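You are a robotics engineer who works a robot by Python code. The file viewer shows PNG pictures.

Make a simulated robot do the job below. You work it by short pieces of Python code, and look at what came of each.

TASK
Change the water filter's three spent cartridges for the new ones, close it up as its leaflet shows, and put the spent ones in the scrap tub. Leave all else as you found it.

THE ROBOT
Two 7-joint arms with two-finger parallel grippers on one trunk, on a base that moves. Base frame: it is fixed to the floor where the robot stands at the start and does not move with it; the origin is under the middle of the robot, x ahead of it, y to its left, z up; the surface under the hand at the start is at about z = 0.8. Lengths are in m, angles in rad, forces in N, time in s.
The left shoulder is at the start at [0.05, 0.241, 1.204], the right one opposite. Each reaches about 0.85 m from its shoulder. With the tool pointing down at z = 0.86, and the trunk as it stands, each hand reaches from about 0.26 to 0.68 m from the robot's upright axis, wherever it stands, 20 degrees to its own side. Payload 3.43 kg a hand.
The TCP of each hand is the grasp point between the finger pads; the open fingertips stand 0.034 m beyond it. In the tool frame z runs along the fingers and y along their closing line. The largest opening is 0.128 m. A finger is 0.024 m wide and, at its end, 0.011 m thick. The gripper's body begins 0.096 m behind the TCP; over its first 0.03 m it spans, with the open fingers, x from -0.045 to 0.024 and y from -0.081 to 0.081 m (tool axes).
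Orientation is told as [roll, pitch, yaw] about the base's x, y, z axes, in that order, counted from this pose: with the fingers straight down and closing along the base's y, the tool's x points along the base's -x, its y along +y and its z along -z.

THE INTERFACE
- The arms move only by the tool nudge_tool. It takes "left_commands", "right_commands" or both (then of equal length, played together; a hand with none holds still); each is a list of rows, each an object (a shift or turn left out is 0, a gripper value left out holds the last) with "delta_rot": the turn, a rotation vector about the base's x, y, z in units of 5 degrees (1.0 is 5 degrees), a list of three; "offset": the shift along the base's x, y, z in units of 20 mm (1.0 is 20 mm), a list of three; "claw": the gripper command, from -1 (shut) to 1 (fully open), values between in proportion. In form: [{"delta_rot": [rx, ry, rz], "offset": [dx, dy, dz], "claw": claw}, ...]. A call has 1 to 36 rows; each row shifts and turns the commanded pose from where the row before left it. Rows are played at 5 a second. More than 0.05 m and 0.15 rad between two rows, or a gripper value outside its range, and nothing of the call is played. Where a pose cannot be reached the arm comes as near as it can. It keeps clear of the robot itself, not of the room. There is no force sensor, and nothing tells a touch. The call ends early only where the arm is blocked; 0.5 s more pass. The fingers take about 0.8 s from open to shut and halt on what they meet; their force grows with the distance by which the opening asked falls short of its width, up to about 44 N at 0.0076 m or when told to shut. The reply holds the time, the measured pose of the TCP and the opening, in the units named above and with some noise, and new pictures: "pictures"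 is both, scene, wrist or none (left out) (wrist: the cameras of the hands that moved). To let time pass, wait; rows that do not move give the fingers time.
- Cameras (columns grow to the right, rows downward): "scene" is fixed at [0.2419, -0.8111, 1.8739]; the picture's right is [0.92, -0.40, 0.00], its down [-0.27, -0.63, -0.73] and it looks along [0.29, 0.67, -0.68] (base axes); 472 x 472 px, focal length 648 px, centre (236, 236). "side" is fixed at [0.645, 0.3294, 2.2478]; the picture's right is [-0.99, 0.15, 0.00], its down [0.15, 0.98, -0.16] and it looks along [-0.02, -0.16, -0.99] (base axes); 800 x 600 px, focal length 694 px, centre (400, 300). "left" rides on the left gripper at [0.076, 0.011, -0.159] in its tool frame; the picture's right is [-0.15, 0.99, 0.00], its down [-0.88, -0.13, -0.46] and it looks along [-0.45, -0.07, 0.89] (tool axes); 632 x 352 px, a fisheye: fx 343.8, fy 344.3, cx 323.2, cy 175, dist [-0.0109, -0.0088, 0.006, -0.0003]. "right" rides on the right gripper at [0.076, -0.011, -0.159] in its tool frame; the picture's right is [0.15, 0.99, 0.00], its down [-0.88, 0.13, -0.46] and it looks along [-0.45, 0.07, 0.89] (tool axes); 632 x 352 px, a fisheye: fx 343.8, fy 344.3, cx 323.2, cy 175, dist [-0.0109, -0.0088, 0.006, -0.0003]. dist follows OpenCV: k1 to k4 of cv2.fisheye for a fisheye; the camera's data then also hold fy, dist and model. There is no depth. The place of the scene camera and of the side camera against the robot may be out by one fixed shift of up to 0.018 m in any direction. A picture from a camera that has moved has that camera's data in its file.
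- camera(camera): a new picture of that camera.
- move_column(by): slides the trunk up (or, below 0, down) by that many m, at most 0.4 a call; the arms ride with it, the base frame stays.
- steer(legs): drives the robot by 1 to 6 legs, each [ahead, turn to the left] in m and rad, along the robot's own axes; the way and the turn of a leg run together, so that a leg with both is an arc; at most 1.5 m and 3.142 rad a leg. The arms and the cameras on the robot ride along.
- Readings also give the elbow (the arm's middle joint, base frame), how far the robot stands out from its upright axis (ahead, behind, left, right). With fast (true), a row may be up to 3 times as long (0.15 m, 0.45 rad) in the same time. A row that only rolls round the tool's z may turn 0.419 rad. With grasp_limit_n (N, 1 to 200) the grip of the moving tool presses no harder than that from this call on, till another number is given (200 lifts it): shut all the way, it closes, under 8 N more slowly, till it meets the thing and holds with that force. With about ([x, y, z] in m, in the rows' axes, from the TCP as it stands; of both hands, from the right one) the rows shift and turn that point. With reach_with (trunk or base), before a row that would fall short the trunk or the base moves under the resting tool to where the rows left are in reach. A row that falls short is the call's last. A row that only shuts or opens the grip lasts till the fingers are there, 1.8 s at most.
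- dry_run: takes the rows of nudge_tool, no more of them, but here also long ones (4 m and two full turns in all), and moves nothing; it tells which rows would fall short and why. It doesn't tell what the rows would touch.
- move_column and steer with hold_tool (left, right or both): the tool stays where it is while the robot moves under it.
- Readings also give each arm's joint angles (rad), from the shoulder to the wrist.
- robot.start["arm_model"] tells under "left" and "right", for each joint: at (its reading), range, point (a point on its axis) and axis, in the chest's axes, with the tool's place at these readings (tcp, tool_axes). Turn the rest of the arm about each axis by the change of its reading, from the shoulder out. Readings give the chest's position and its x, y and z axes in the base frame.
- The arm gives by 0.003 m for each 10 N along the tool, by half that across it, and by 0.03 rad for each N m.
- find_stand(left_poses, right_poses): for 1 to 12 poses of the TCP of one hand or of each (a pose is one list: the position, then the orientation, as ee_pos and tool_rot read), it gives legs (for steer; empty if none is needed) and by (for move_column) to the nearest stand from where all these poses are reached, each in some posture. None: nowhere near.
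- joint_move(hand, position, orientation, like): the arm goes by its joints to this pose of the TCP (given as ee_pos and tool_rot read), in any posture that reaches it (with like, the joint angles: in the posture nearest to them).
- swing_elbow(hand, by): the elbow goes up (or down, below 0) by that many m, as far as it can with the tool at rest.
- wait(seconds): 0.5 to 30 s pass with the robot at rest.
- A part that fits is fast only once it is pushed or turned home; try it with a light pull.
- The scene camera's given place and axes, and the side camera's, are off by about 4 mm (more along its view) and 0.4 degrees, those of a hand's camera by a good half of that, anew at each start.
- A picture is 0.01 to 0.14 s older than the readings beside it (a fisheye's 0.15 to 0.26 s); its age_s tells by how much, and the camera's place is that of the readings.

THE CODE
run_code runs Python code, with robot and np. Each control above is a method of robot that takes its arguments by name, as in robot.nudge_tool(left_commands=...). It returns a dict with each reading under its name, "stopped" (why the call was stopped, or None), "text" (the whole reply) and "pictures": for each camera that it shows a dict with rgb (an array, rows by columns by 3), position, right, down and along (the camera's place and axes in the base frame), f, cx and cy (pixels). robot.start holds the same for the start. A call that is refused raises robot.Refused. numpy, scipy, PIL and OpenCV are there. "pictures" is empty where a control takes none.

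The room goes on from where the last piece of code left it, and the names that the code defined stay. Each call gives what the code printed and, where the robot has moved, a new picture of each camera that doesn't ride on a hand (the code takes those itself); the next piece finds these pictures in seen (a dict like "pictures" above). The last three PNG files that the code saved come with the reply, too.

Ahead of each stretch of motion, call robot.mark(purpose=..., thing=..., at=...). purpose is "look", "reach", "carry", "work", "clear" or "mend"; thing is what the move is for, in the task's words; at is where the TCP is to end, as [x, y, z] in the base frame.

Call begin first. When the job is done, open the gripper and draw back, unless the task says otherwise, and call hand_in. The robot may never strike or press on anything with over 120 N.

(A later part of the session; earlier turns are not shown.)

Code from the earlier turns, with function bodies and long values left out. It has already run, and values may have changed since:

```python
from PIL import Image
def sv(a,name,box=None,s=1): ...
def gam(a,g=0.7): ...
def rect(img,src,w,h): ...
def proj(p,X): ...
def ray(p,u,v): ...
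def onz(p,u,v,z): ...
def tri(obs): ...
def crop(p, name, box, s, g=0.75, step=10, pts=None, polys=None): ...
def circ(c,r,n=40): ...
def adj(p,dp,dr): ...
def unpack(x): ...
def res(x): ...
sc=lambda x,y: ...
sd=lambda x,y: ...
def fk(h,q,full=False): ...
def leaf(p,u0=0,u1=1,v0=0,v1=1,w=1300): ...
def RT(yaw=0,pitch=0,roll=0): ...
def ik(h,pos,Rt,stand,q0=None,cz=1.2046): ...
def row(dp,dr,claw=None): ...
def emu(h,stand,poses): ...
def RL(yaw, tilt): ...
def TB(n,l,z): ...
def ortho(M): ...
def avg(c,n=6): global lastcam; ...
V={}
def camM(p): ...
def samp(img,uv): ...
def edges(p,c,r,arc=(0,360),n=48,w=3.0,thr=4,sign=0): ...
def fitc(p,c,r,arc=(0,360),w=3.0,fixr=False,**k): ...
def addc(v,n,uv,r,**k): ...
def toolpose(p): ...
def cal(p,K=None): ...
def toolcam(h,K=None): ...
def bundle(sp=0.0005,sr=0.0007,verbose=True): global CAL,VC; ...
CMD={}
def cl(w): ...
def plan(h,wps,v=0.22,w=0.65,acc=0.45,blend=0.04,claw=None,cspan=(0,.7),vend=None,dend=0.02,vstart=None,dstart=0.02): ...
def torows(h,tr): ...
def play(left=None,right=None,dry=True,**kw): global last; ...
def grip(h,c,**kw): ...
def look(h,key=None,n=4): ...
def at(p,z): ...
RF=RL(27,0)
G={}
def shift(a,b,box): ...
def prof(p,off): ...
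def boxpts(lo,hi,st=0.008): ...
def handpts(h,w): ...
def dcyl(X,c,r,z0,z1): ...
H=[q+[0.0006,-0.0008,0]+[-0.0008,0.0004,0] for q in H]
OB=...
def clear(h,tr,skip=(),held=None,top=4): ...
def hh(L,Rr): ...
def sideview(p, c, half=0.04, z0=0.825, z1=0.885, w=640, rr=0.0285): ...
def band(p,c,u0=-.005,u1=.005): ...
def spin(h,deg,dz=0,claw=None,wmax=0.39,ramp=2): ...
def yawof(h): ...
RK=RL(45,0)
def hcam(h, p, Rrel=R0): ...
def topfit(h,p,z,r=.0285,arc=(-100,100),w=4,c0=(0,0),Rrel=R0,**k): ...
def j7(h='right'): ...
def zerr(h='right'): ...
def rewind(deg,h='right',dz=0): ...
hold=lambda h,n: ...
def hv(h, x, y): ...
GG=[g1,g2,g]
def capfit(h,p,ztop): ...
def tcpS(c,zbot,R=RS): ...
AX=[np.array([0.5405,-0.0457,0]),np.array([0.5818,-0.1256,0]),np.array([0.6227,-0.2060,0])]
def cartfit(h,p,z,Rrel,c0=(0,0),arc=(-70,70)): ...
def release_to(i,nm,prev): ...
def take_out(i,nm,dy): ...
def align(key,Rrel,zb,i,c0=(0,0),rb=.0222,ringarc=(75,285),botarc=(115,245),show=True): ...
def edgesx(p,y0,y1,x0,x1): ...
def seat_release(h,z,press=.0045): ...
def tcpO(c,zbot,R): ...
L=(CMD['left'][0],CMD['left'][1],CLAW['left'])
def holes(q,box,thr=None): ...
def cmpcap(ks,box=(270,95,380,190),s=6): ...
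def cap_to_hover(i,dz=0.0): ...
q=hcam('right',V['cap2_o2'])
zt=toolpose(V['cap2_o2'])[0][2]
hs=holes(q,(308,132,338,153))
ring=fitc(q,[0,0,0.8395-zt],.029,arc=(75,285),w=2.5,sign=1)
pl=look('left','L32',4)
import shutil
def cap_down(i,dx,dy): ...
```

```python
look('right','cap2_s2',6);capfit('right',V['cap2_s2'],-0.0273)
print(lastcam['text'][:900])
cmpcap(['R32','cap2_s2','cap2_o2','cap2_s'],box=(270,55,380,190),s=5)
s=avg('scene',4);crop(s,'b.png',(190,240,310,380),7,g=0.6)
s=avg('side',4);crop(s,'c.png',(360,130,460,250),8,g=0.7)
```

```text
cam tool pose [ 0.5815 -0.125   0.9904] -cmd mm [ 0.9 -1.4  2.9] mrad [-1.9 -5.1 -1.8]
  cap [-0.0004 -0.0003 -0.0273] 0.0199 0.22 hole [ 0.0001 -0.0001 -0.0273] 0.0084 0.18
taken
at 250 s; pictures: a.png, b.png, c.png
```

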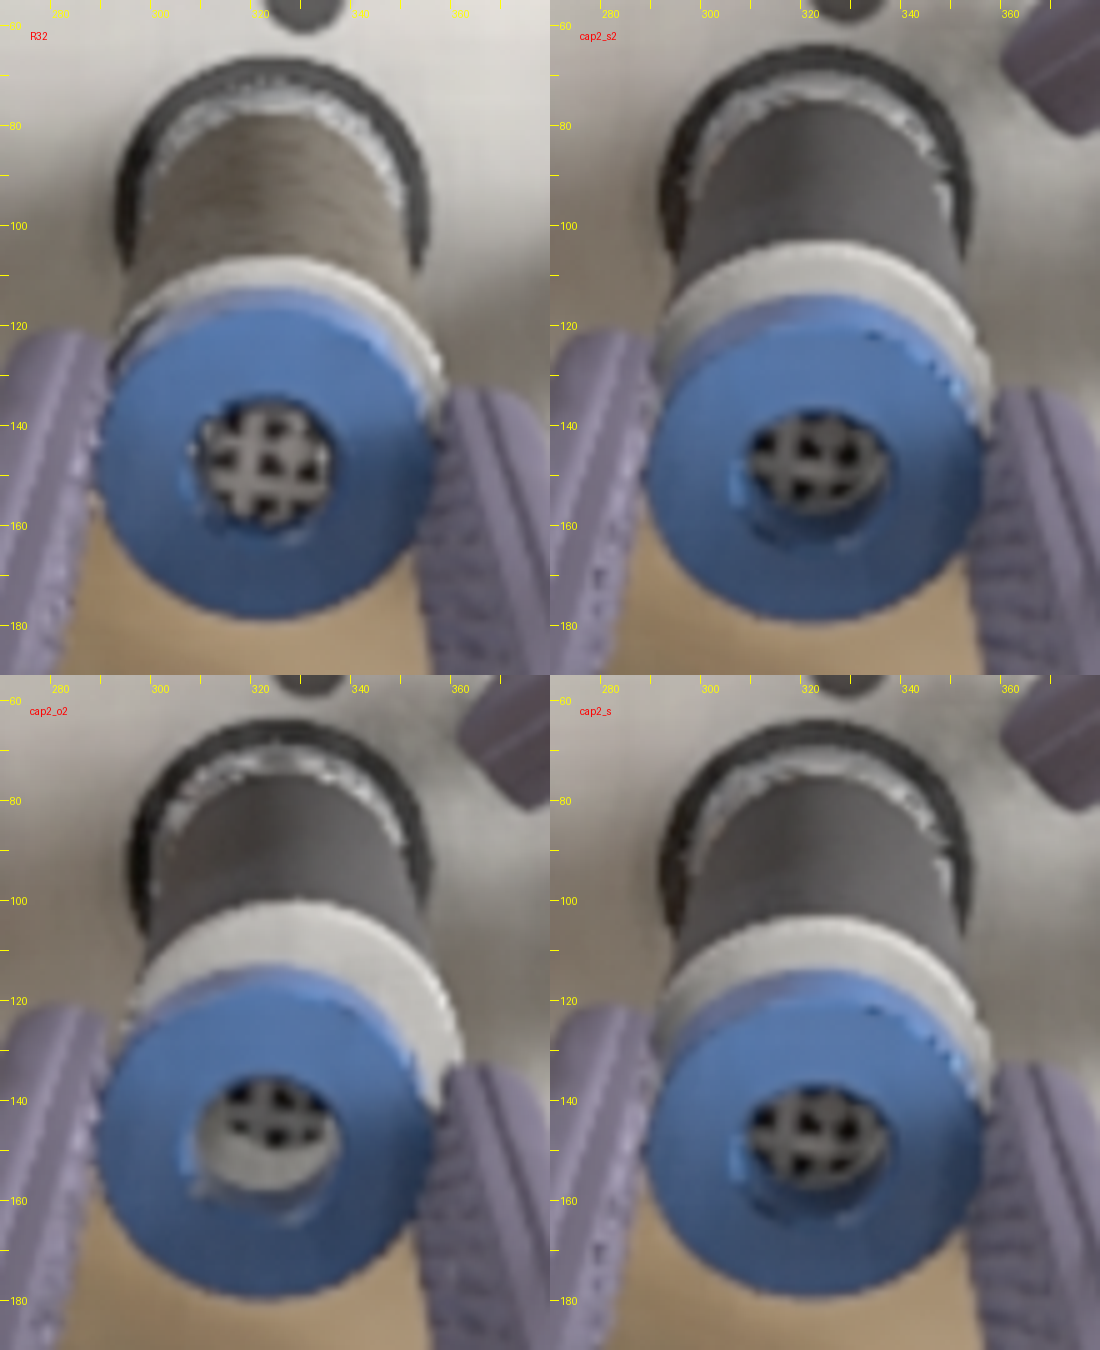

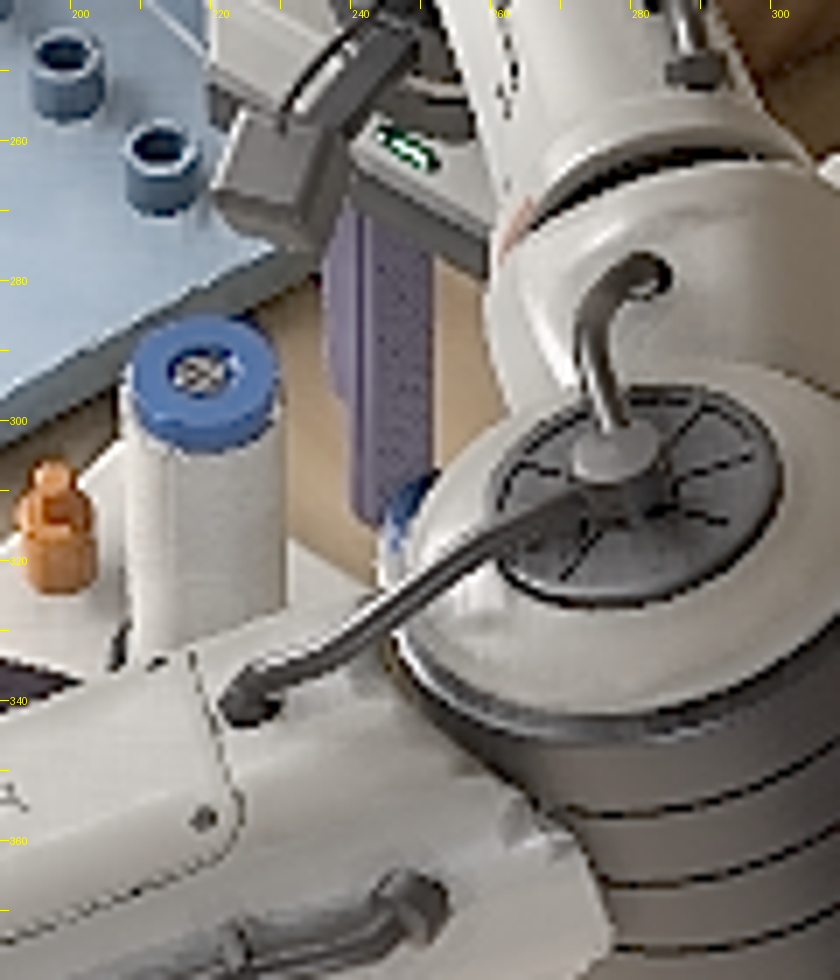

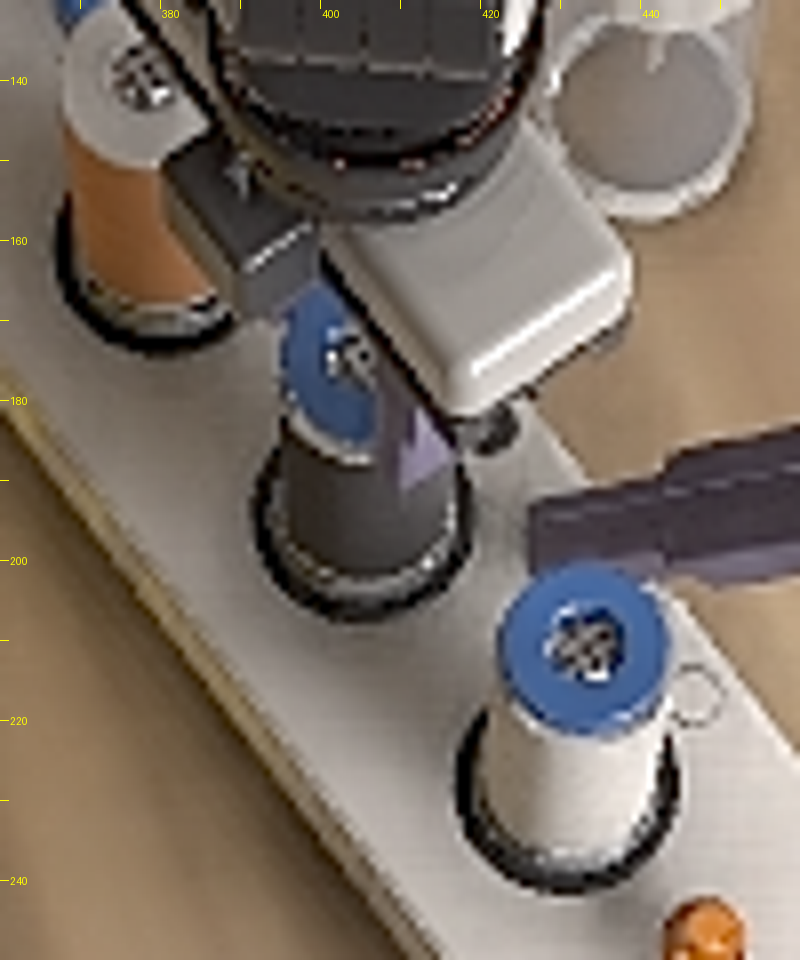

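```python
r=robot.wait(seconds=0.5);print(r['right_ee_pos'],r['right_opening'])
look('right','cap2_s3',6);capfit('right',V['cap2_s3'],-0.0273)
cmpcap(['R32','cap2_s3'],box=(270,55,380,190),s=6)
```

```text
[0.5802, -0.1253, 0.9916] 0.0394
  cam tool pose [ 0.5811 -0.125   0.992 ] -cmd mm [ 0.5 -1.4  4.5] mrad [ 1.8 -4.8 -2.1]
  cap [ 0.0002 -0.0002 -0.0273] 0.0198 0.22 hole [ 0.0005  0.0001 -0.0273] 0.0082 0.11
at 250 s; pictures: scene, side, a.png
```

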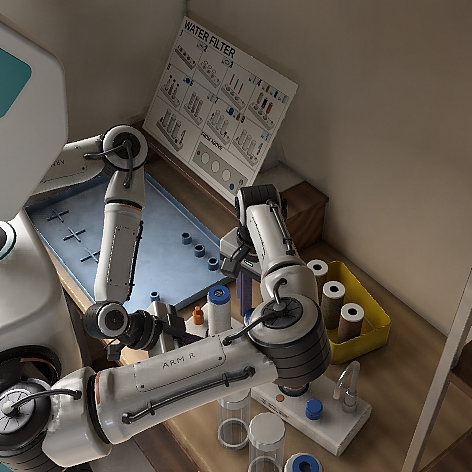

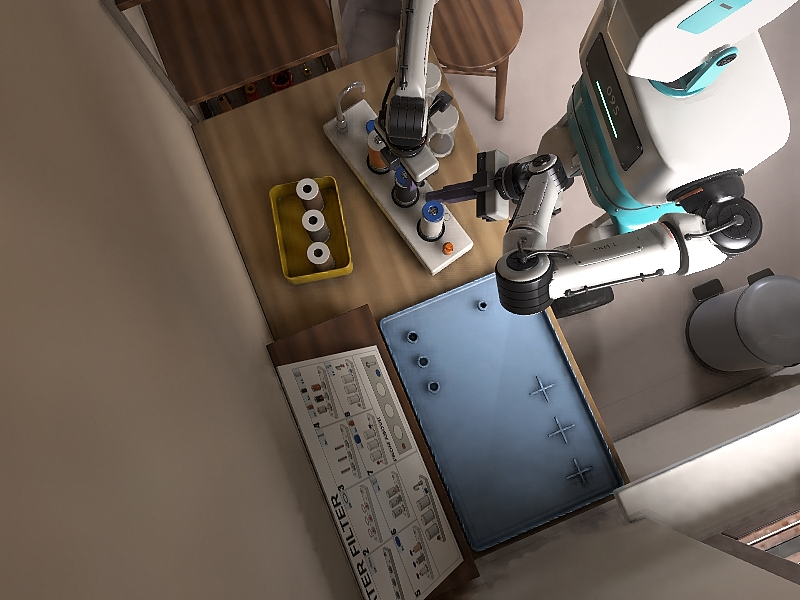

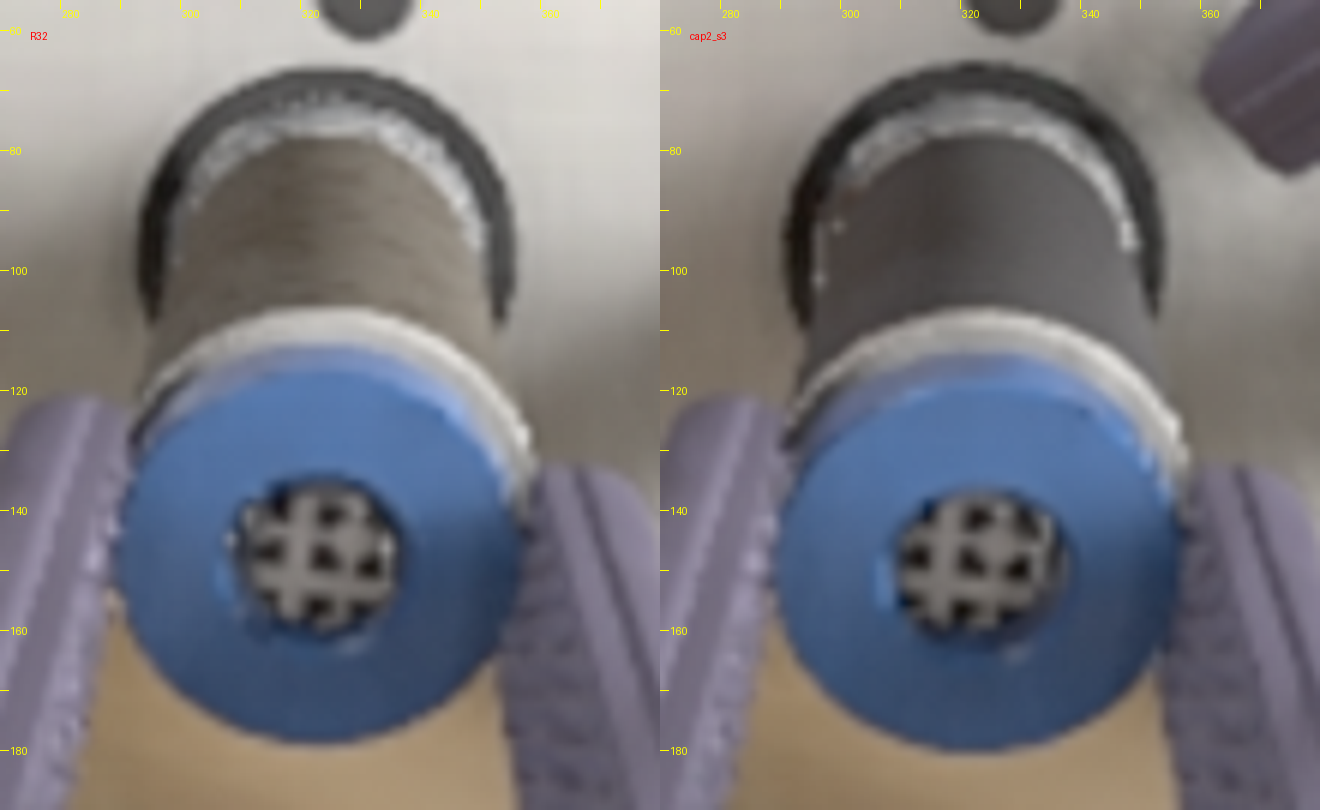

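```python
k=CMD['right'][0]+hv('right',-0.0003,-0.001)
play(right=[(at(k,0.9865),RF,-1),(at(k,0.9865),RF,-1),(at(k,0.9905),RF,-1)],dry=False)
robot.mark(purpose='clear',thing='blue cap on the second cartridge',at=list(at(k,1.03)))
grip('right',cl(0.052))
look('right','cap2_r',4);capfit('right',V['cap2_r'],-0.0273)
cmpcap(['R32','cap2_r'],box=(270,55,380,190),s=6)
```

```text
right n 3 t 250.9 cmd [ 0.5808 -0.1246  0.9905] err mm [-0.4 -0.7  1.2] mrad [ 2. -4. -1.] open 0.0394 elbow [0.4887, -0.4073, 1.2722] chest z 1.2039
right n 1 t 252.2 cmd [ 0.5808 -0.1246  0.9905] err mm [2.1 0.1 0.3] mrad [ 2. -4. -1.] open 0.0521 elbow [0.4923, -0.4067, 1.269] chest z 1.204
  cam tool pose [ 0.5811 -0.1256  0.99  ] -cmd mm [ 0.3 -1.  -0.5] mrad [ 0.9 -1.4 -1.2]
  cap [ 0.0001 -0.0001 -0.0273] 0.02 0.14 hole [ 0.0006 -0.0002 -0.0273] 0.0081 0.22
at 252 s; pictures: scene, side, a.png
```

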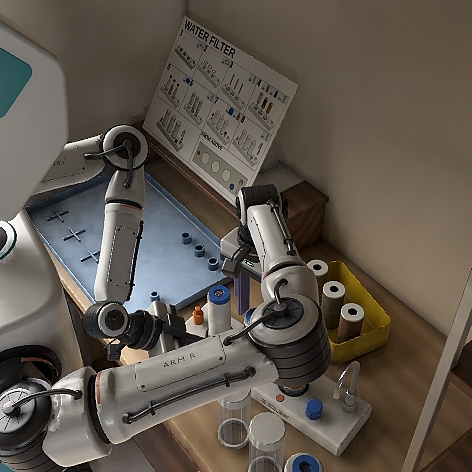

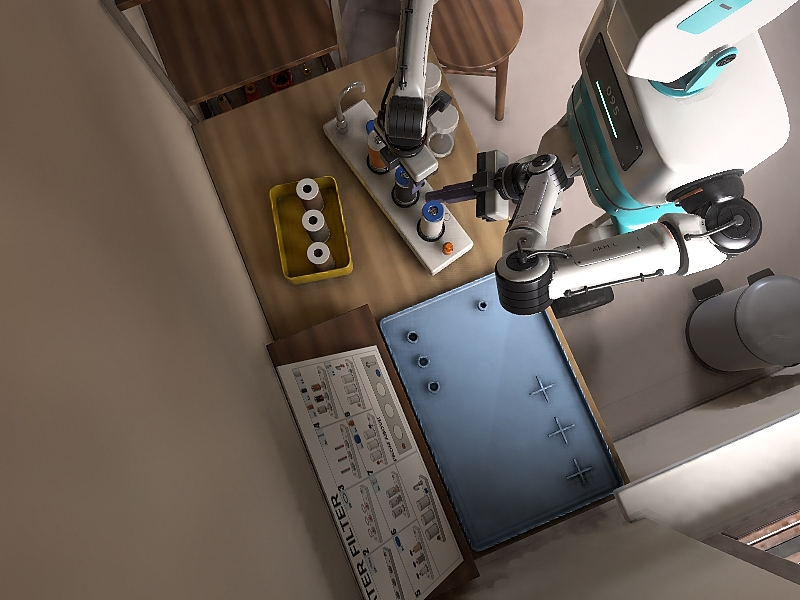

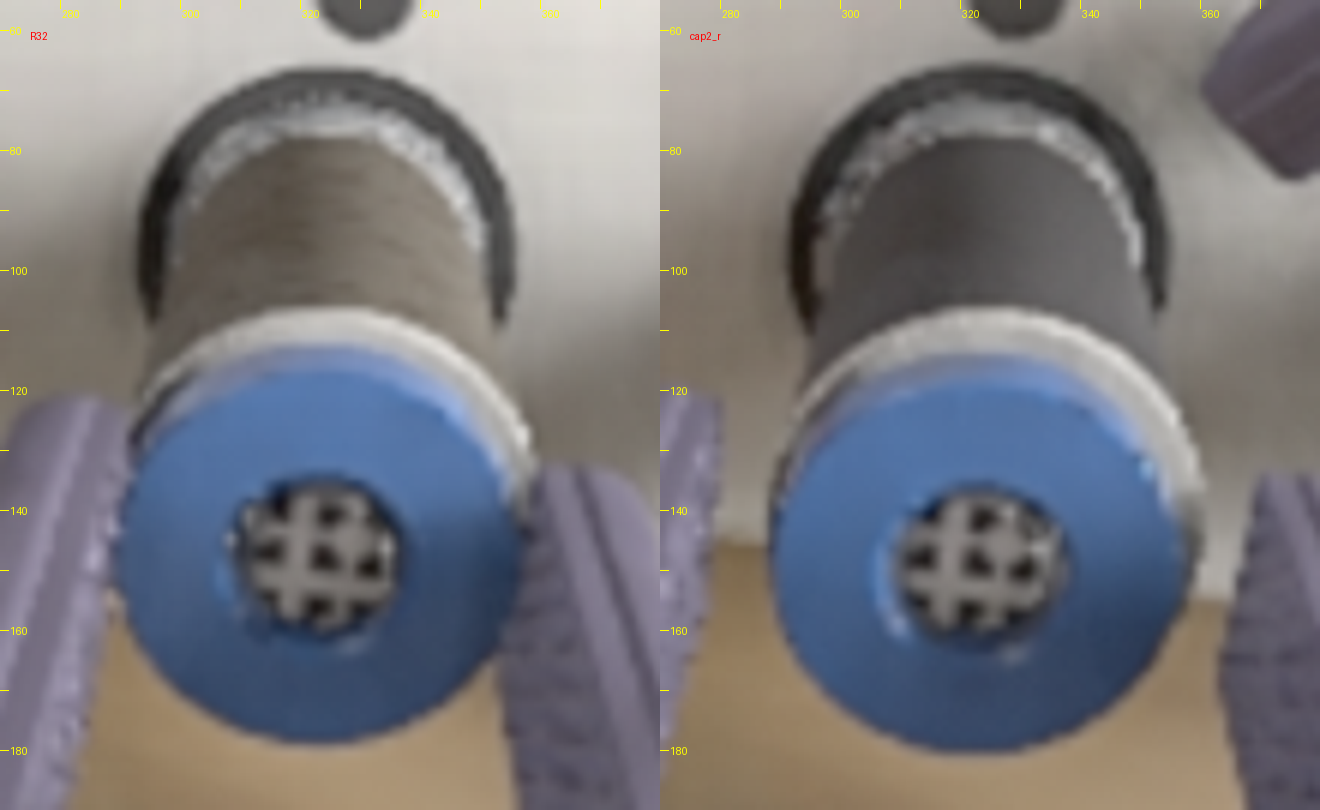

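```python
k=CMD['right'][0]
tr=plan('right',[(at(k,1.03),RF),(at(G['c3'],1.03),RF),(at(G['c3'],0.999),RF)],blend=0.025,vend=0.08,dend=0.012)
robot.mark(purpose='reach',thing='blue cap of the third cartridge',at=list(G['c3']))
play(right=tr)
p=look('right','cap3_h');c=capfit('right',V['cap3_h'],0.957-0.999)
crop(V['cap3_h'],'a.png',(240,60,410,220),5)
```

```text
right n 12 t 255.1 cmd [ 0.5289 -0.4146  0.999 ] err mm [1.  0.6 0.8] mrad [ 2. -4. -1.] open 0.0521 elbow [0.3268, -0.6381, 1.2387] chest z 1.2036
  cam tool pose [ 0.5302 -0.4151  1.    ] -cmd mm [ 1.4 -0.4  1. ] mrad [ 1.6 -3.5 -2.1]
  cap [ 0.0002 -0.0007 -0.042 ] 0.0196 0.16 hole [-0.0004 -0.0009 -0.042 ] 0.0087 0.33
at 255 s; pictures: scene, side, a.png
```

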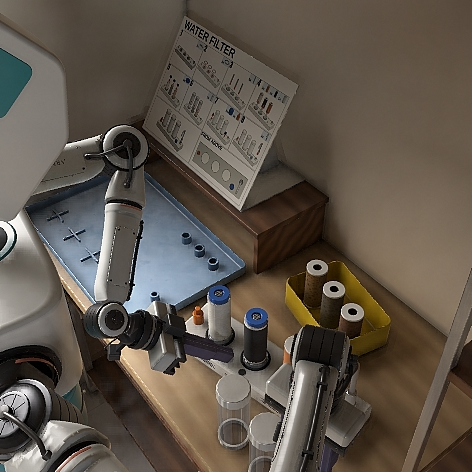

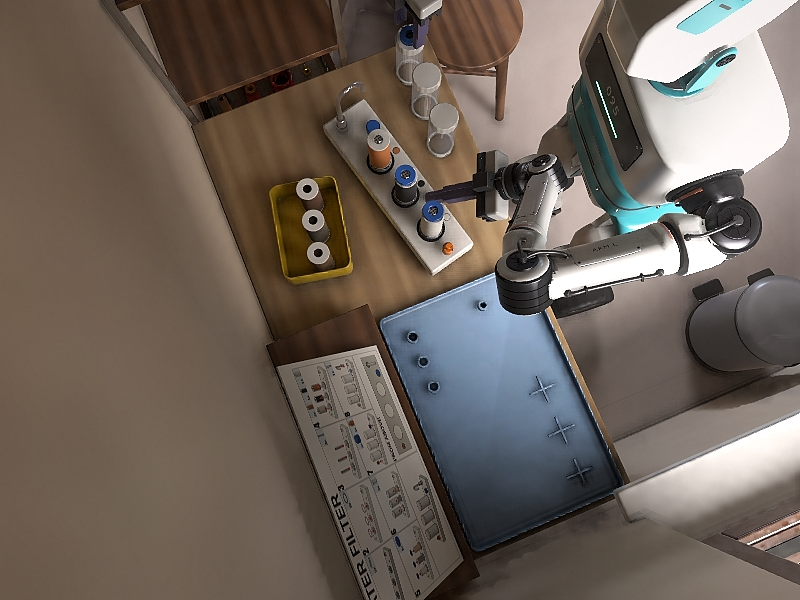

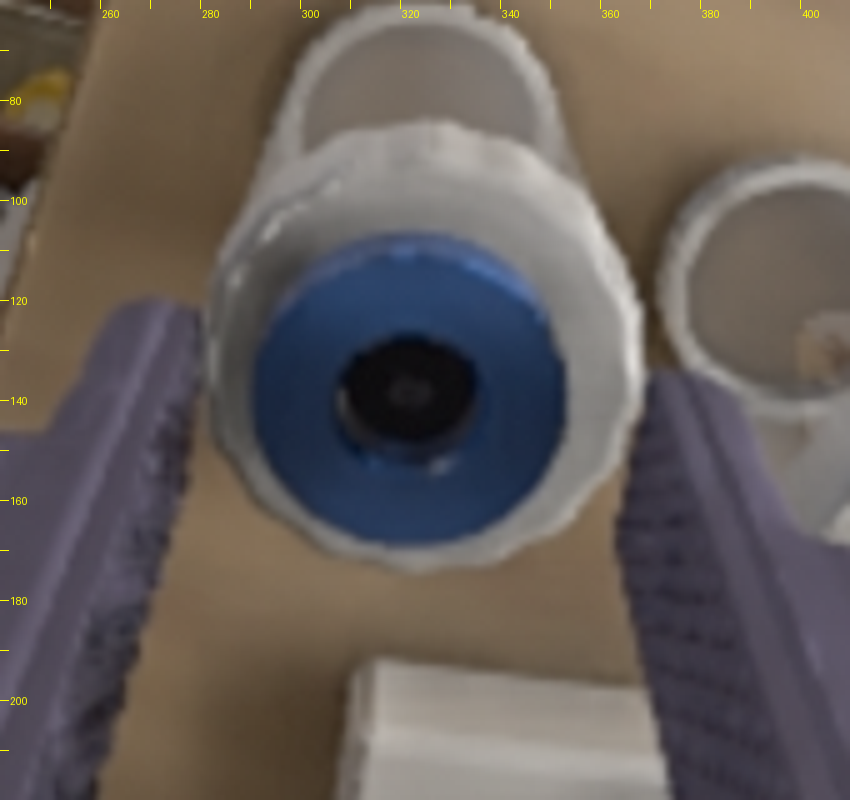

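```python
i=3;c0=G['c3'];k=G['k3']+[0,0.0007,0]
play(right=plan('right',[(c0,RF)],v=0.08))
grip('right',-1,grasp_limit_n=25)
op=last['right_opening'];assert 0.037<op<0.042,op
look('right','cap3_g');capfit('right',V['cap3_g'],-0.0273)
tr=plan('right',[(at(c0,1.03),RF),(at(k,1.03),RF),(at(k,1.005),RF)],blend=0.025,vend=0.06,dend=0.012)
robot.mark(purpose='carry',thing='blue cap onto the third (orange) cartridge',at=list(k))
play(right=tr+tr[-1:])
look('right','cap3_o',6);c=capfit('right',V['cap3_o'],-0.0273)
q=hcam('right',V['cap3_o']);zt=toolpose(V['cap3_o'])[0][2]
crop(q,'a.png',(270,90,380,195),9,g=0.55,polys=[circ([c[0],c[1],0.9545-zt],0.0222),circ([c[0],c[1],0.9635-zt],0.00725)])
hs=holes(q,(308,132,338,153));print(np.round(hs,1));print([np.round(onz(q,u,v,0.9640-zt)[:2]*1e3,1) for u,v,_ in hs])
print(fitc(q,[0,0,0.954-zt],0.0222,arc=(100,250),w=3,fixr=True))
print(fitc(q,[0,0,0.8395-zt],.029,arc=(75,285),w=2.5,sign=1))
```

```text
right n 2 t 255.8 cmd [ 0.5289 -0.4146  0.9843] err mm [ 3.  -1.   1.1] mrad [ 2. -4. -1.] open 0.0521 elbow [0.3269, -0.6379, 1.2354] chest z 1.2026
right n 1 t 257.4 cmd [ 0.5289 -0.4146  0.9843] err mm [ 2.8 -0.9  1.2] mrad [ 1. -6. -3.] open 0.0391 elbow [0.3262, -0.6355, 1.2379] chest z 1.2027
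  cam tool pose [ 0.5298 -0.4162  0.9847] -cmd mm [ 0.9 -1.6  0.4] mrad [ 0.3 -4.1 -1.2]
  cap [-0.0001 -0.0002 -0.0273] 0.02 0.23 hole [-0.0003 -0.0003 -0.0273] 0.0087 0.32
right n 12 t 260.0 cmd [ 0.6225 -0.2064  1.005 ] err mm [2.6 0.1 0.1] mrad [ 0. -4. -1.] open 0.0391 elbow [0.4748, -0.4656, 1.2736] chest z 1.2052
  cam tool pose [ 0.6242 -0.2069  1.0046] -cmd mm [ 1.7 -0.5 -0.4] mrad [ 1.8 -5.6 -2.9]
  cap [ 0.0002 -0.0002 -0.0273] 0.0198 0.2 hole [ 0.0006 -0.0005 -0.0273] 0.0081 0.28
[[317.6 139.4 -26.9]
 [325.7 140.2 -26.2]
 [333.2 141.4 -25.4]
 [308.1 144.3 -10.6]
 [317.1 146.2 -19.3]
 [331.3 148.1 -20. ]
 [324.3 148.2 -27.9]
 [337.9 152.9 -12.4]]
[array([-1. , -3.5]), array([-1.3,  1.5]), array([-1.1,  6.1]), array([ 3. , -8.9]), array([ 3.4, -3.2]), array([3.4, 5.7]), array([4.1, 1.4]), array([ 6. , 10.2])]
(array([-0.0014,  0.0005, -0.0506]), 0.0222, np.float64(0.13419753892843475), 47)
(array([-0.0006,  0.0016, -0.1651]), np.float64(0.029329930168457606), np.float64(0.14011482215717339), 48)
at 260 s; pictures: scene, side, a.png
```

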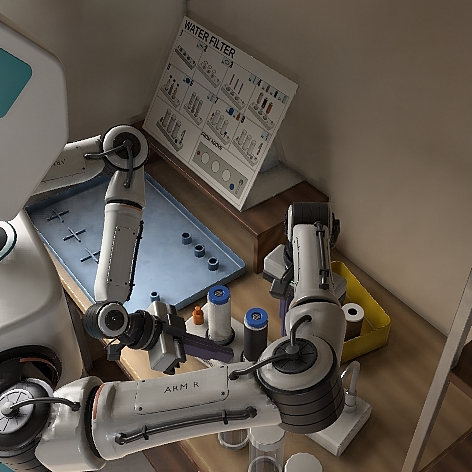

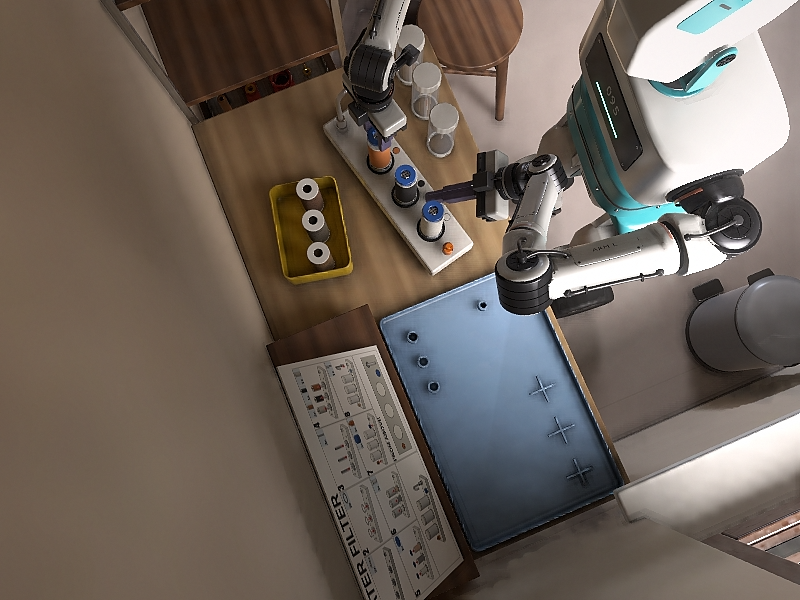

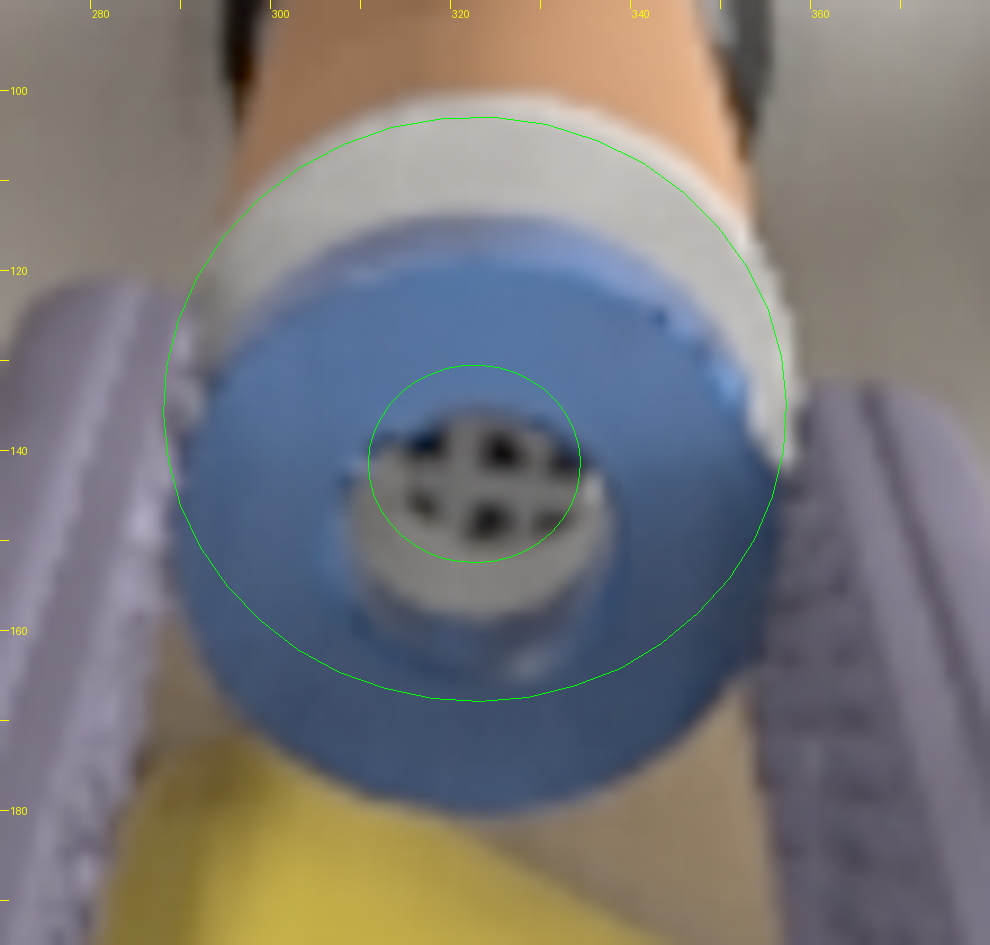

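```python
k=CMD['right'][0]+hv('right',-0.0013,0.0011)
robot.mark(purpose='work',thing='press the blue cap home on the third core',at=list(at(k,0.987)))
tr=plan('right',[(at(k,1.0025),RF),(at(k,0.987),RF)],v=0.022,blend=0.002)
play(right=tr+tr[-1:])
look('right','cap3_s',6);capfit('right',V['cap3_s'],-0.0273)
cmpcap(['R37','cap3_s'],box=(270,55,380,190),s=6)
```

```text
right n 6 t 261.3 cmd [ 0.6208 -0.206   0.987 ] err mm [1.7 0.3 4. ] mrad [ 2. -7. -2.] open 0.0391 elbow [0.4741, -0.4647, 1.2714] chest z 1.2011
  cam tool pose [ 0.6216 -0.2064  0.9905] -cmd mm [ 0.7 -0.5  3.5] mrad [ 1.9 -7.3 -2.5]
  cap [-0.0001 -0.0002 -0.0273] 0.02 0.14 hole [-0.0004  0.0001 -0.0273] 0.0072 0.22
at 261 s; pictures: scene, side, a.png
```

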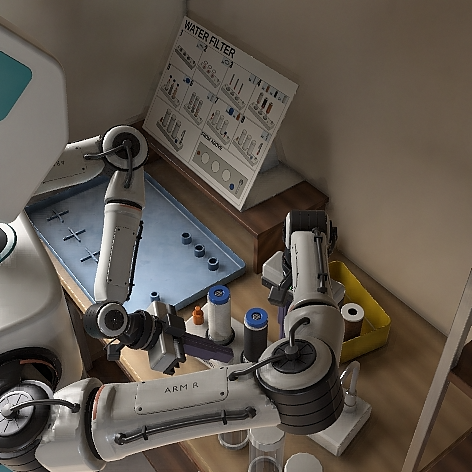

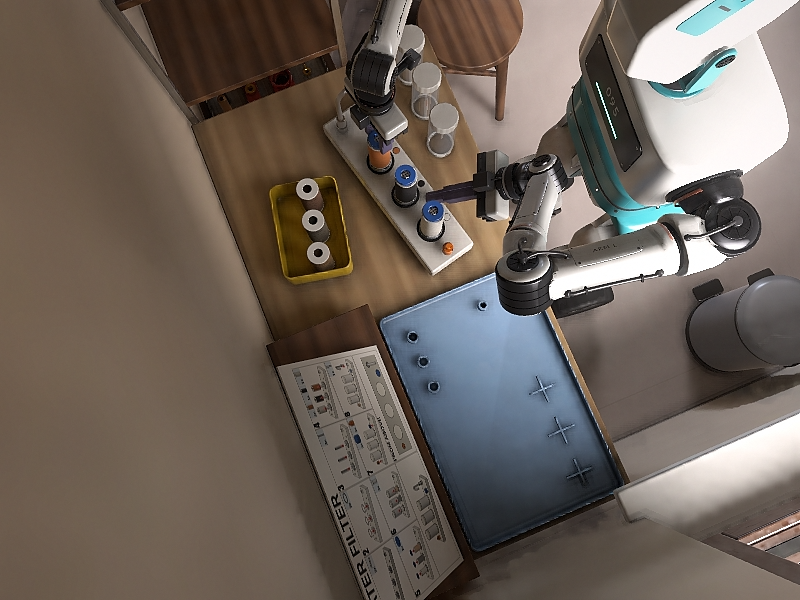

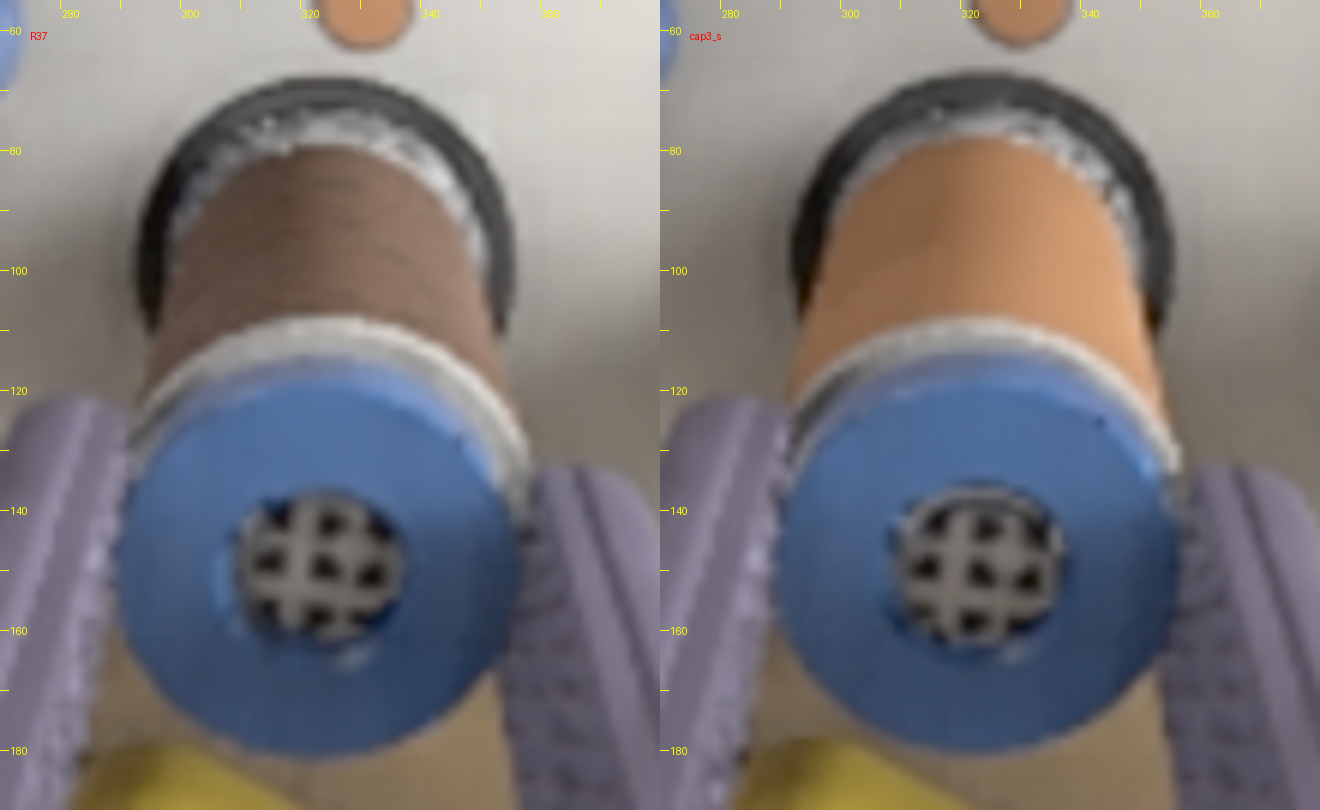

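```python
k=CMD['right'][0]
robot.mark(purpose='clear',thing='blue cap on the third cartridge',at=list(at(k,1.03)))
play(right=[(at(k,0.9905),RF,-1),(at(k,0.9905),RF,cl(0.072))],dry=False)
look('right','cap3_r',4);capfit('right',V['cap3_r'],-0.0273)
cmpcap(['R37','cap3_r'],box=(270,55,380,190),s=6)
s=avg('scene',6);V['sc_caps']=s;crop(s,'b.png',(190,270,320,390),8,g=0.6)
print(OB); print(GG, AX, H)
```

```text
right n 2 t 262.2 cmd [ 0.6208 -0.206   0.9905] err mm [1.4 0.3 0.6] mrad [-2.  1.  5.] open 0.072 elbow [0.4753, -0.4622, 1.27] chest z 1.2009
  cam tool pose [ 0.6213 -0.2066  0.9911] -cmd mm [ 0.5 -0.6  0.6] mrad [-2.  -1.   7.2]
  cap [ 0.0009 -0.0001 -0.0273] 0.0199 0.19 hole [ 0.0007 -0.0007 -0.0273] 0.008 0.23
{'H1': (array([ 0.5406, -0.0451,  0.    ]), 0.0225, 0.83, 0.964), 'H2': (array([ 0.5815, -0.1253,  0.    ]), 0.0225, 0.83, 0.964), 'H3': (array([ 0.6224, -0.2055,  0.    ]), 0.0225, 0.83, 0.964), 'inlet': (array([0.5142, 0.0072, 0.8764]), 0.01, 0.83, 0.878), 'spout': ([0.68, -0.3], 0.04, 0.83, 1.005), 'knob': (array([ 0.6267, -0.2759,  0.8589]), 0.015, 0.83, 0.862), 'post': (array([ 0.6724, -0.477 ]), 0.02, 0, 2), 'P3': (array([ 0.5289, -0.4146,  0.    ]), 0.029, 0.8, 0.958), 'P2': (array([ 0.5083, -0.3271,  0.    ]), 0.029, 0.8, 0.958), 'P1': (array([ 0.4877, -0.2395,  0.    ]), 0.029, 0.8, 0.958), 'T3': (array([ 0.778, -0.146,  0.   ]), 0.022, 0.8, 0.905), 'T2': (array([ 0.775, -0.079,  0.   ]), 0.022, 0.8, 0.905), 'T1': (array([ 0.772, -0.012,  0.   ]), 0.022, 0.8, 0.905)}
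[array([ 0.5398, -0.0455,  0.984 ]), array([ 0.5821, -0.1255,  0.984 ]), array([ 0.6225, -0.2057,  0.984 ])] [array([ 0.5405, -0.0457,  0.    ]), array([ 0.5818, -0.1256,  0.    ]), array([ 0.6227, -0.206 ,  0.    ])] [array([ 0.5406, -0.0451,  0.    ]), array([ 0.5815, -0.1253,  0.    ]), array([ 0.6224, -0.2055,  0.    ])]
at 262 s; pictures: scene, side, a.png, b.png
```

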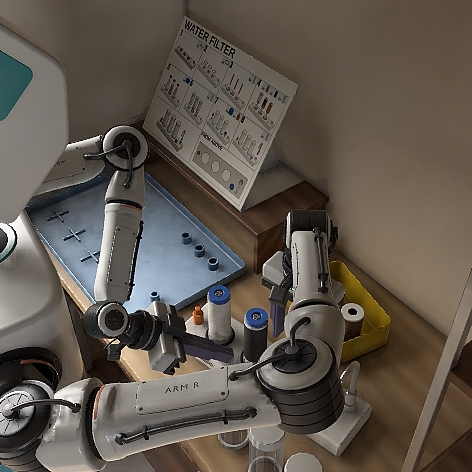

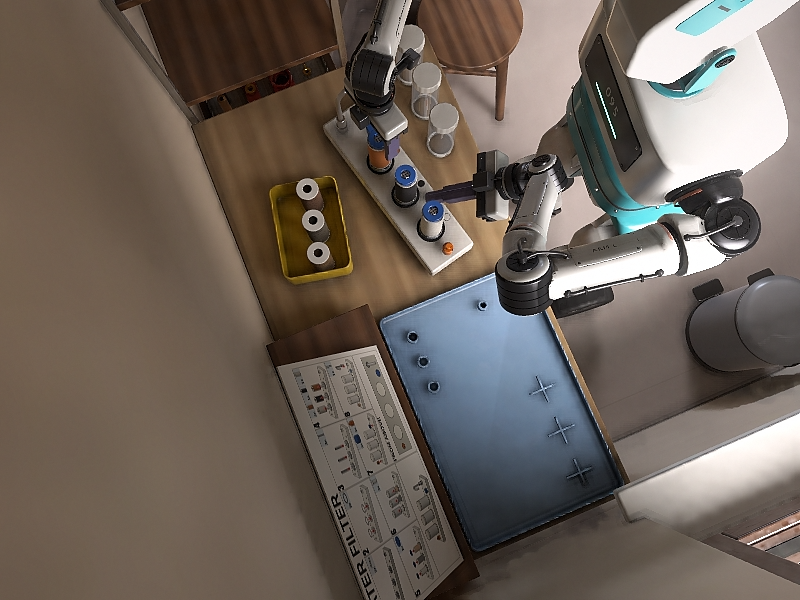

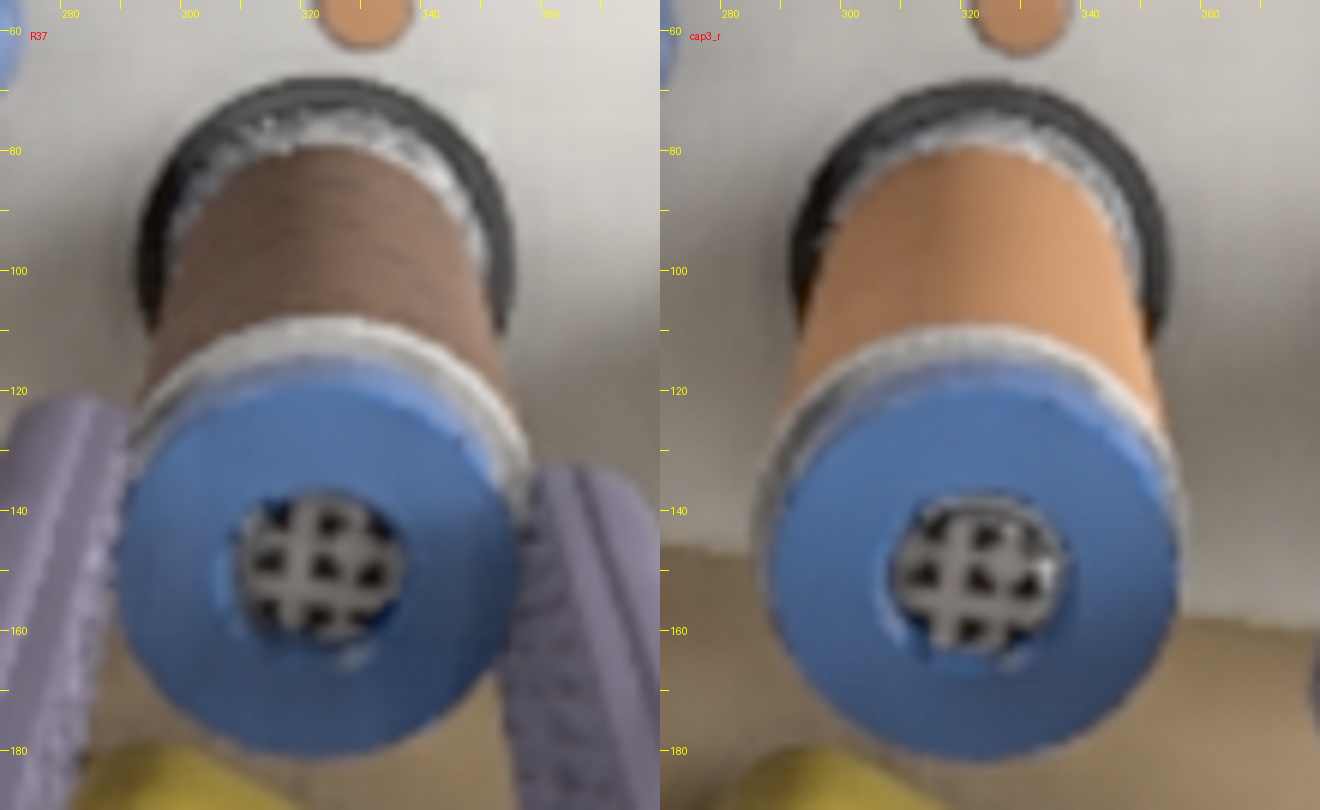

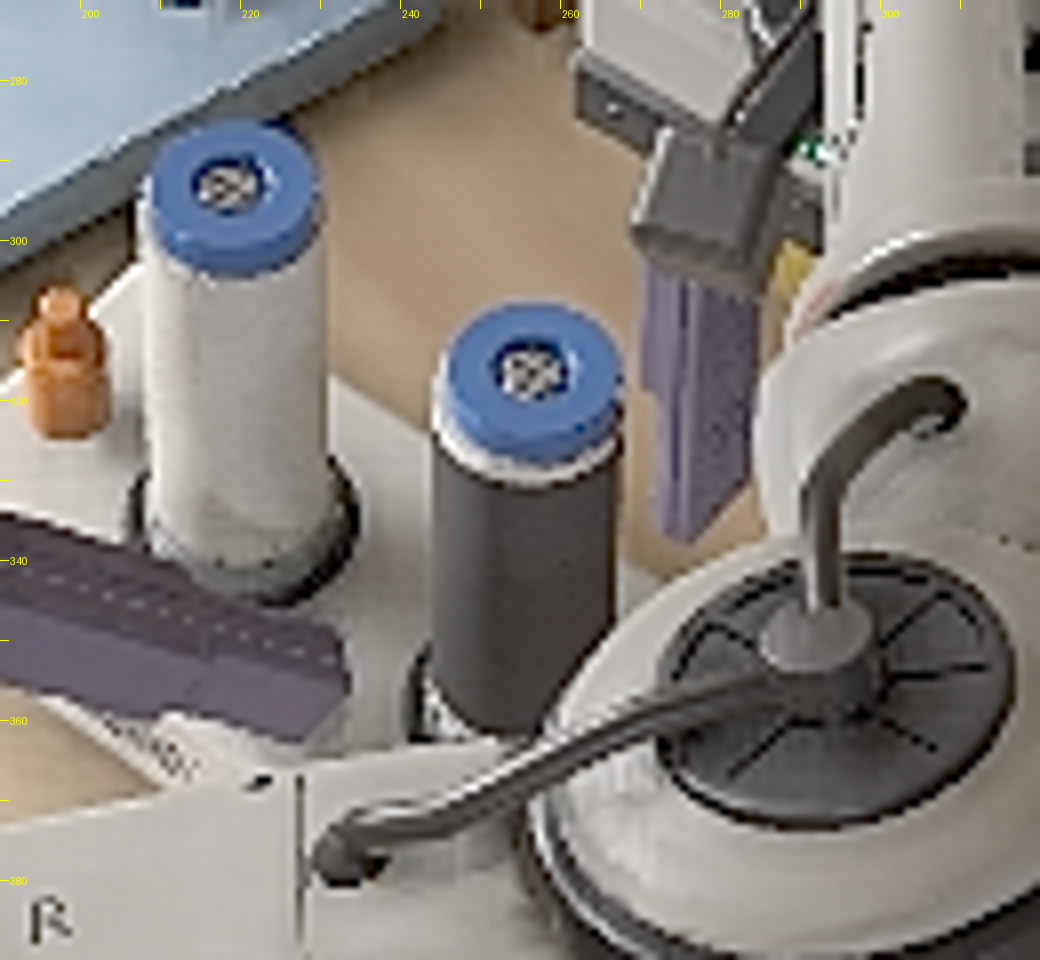

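```python
k=CMD['right'][0];P=G['P1']
tr=plan('right',[(at(k,1.025),RF),(at(P,1.025),RK),(P,RK)],blend=[0.02,0.03],vend=0.1,dend=0.03)
print(np.round([t[0] for t in tr],4));print('hh',min(hh(L,t) for t in tr));clear('right',tr,skip=('P1',))
robot.mark(purpose='reach',thing='clear housing of the first cartridge',at=list(P))
play(right=tr+tr[-1:])
look('right','h1_p',4)
for k_ in['R23','R24','h1_p']:print(k_,topfit('right',V[k_],0.0066))
cmpcap(['R24','h1_p'],box=(230,50,420,240),s=3.4)
```

```text
[[ 0.6208 -0.206   0.9989]
 [ 0.6181 -0.2067  1.0171]
 [ 0.6047 -0.21    1.0248]
 [ 0.5765 -0.2171  1.025 ]
 [ 0.5378 -0.2269  1.025 ]
 [ 0.5076 -0.2345  1.0241]
 [ 0.4922 -0.2384  1.014 ]
 [ 0.4877 -0.2395  0.9908]
 [ 0.4877 -0.2395  0.9671]
 [ 0.4877 -0.2395  0.9489]
 [ 0.4877 -0.2395  0.9405]]
hh 0.02541182316140762
right clear [('P2', 0.013), ('H3', 0.013), ('spout', 0.017), ('H2', 0.021)]
right n 12 t 264.8 cmd [ 0.4877 -0.2395  0.9405] err mm [0.9 0.1 0.9] mrad [1. 1. 3.] open 0.072 elbow [0.4479, -0.529, 1.2515] chest z 1.2031
  cam tool pose [ 0.4887 -0.24    0.9403] -cmd mm [ 1.1 -0.5 -0.2] mrad [1.2 0.1 1.7]
R23 (array([0.002 , 0.0001, 0.0066]), np.float64(0.027568054073720875), np.float64(0.5942007438681203), 42)
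R24 (array([-0.0006, -0.0002,  0.0066]), np.float64(0.02866715816976402), np.float64(0.5747569403520442), 47)
h1_p (array([-0.002 ,  0.001 ,  0.0066]), np.float64(0.02847625136143168), np.float64(0.5111817995568284), 44)
at 265 s; pictures: scene, side, a.png
```

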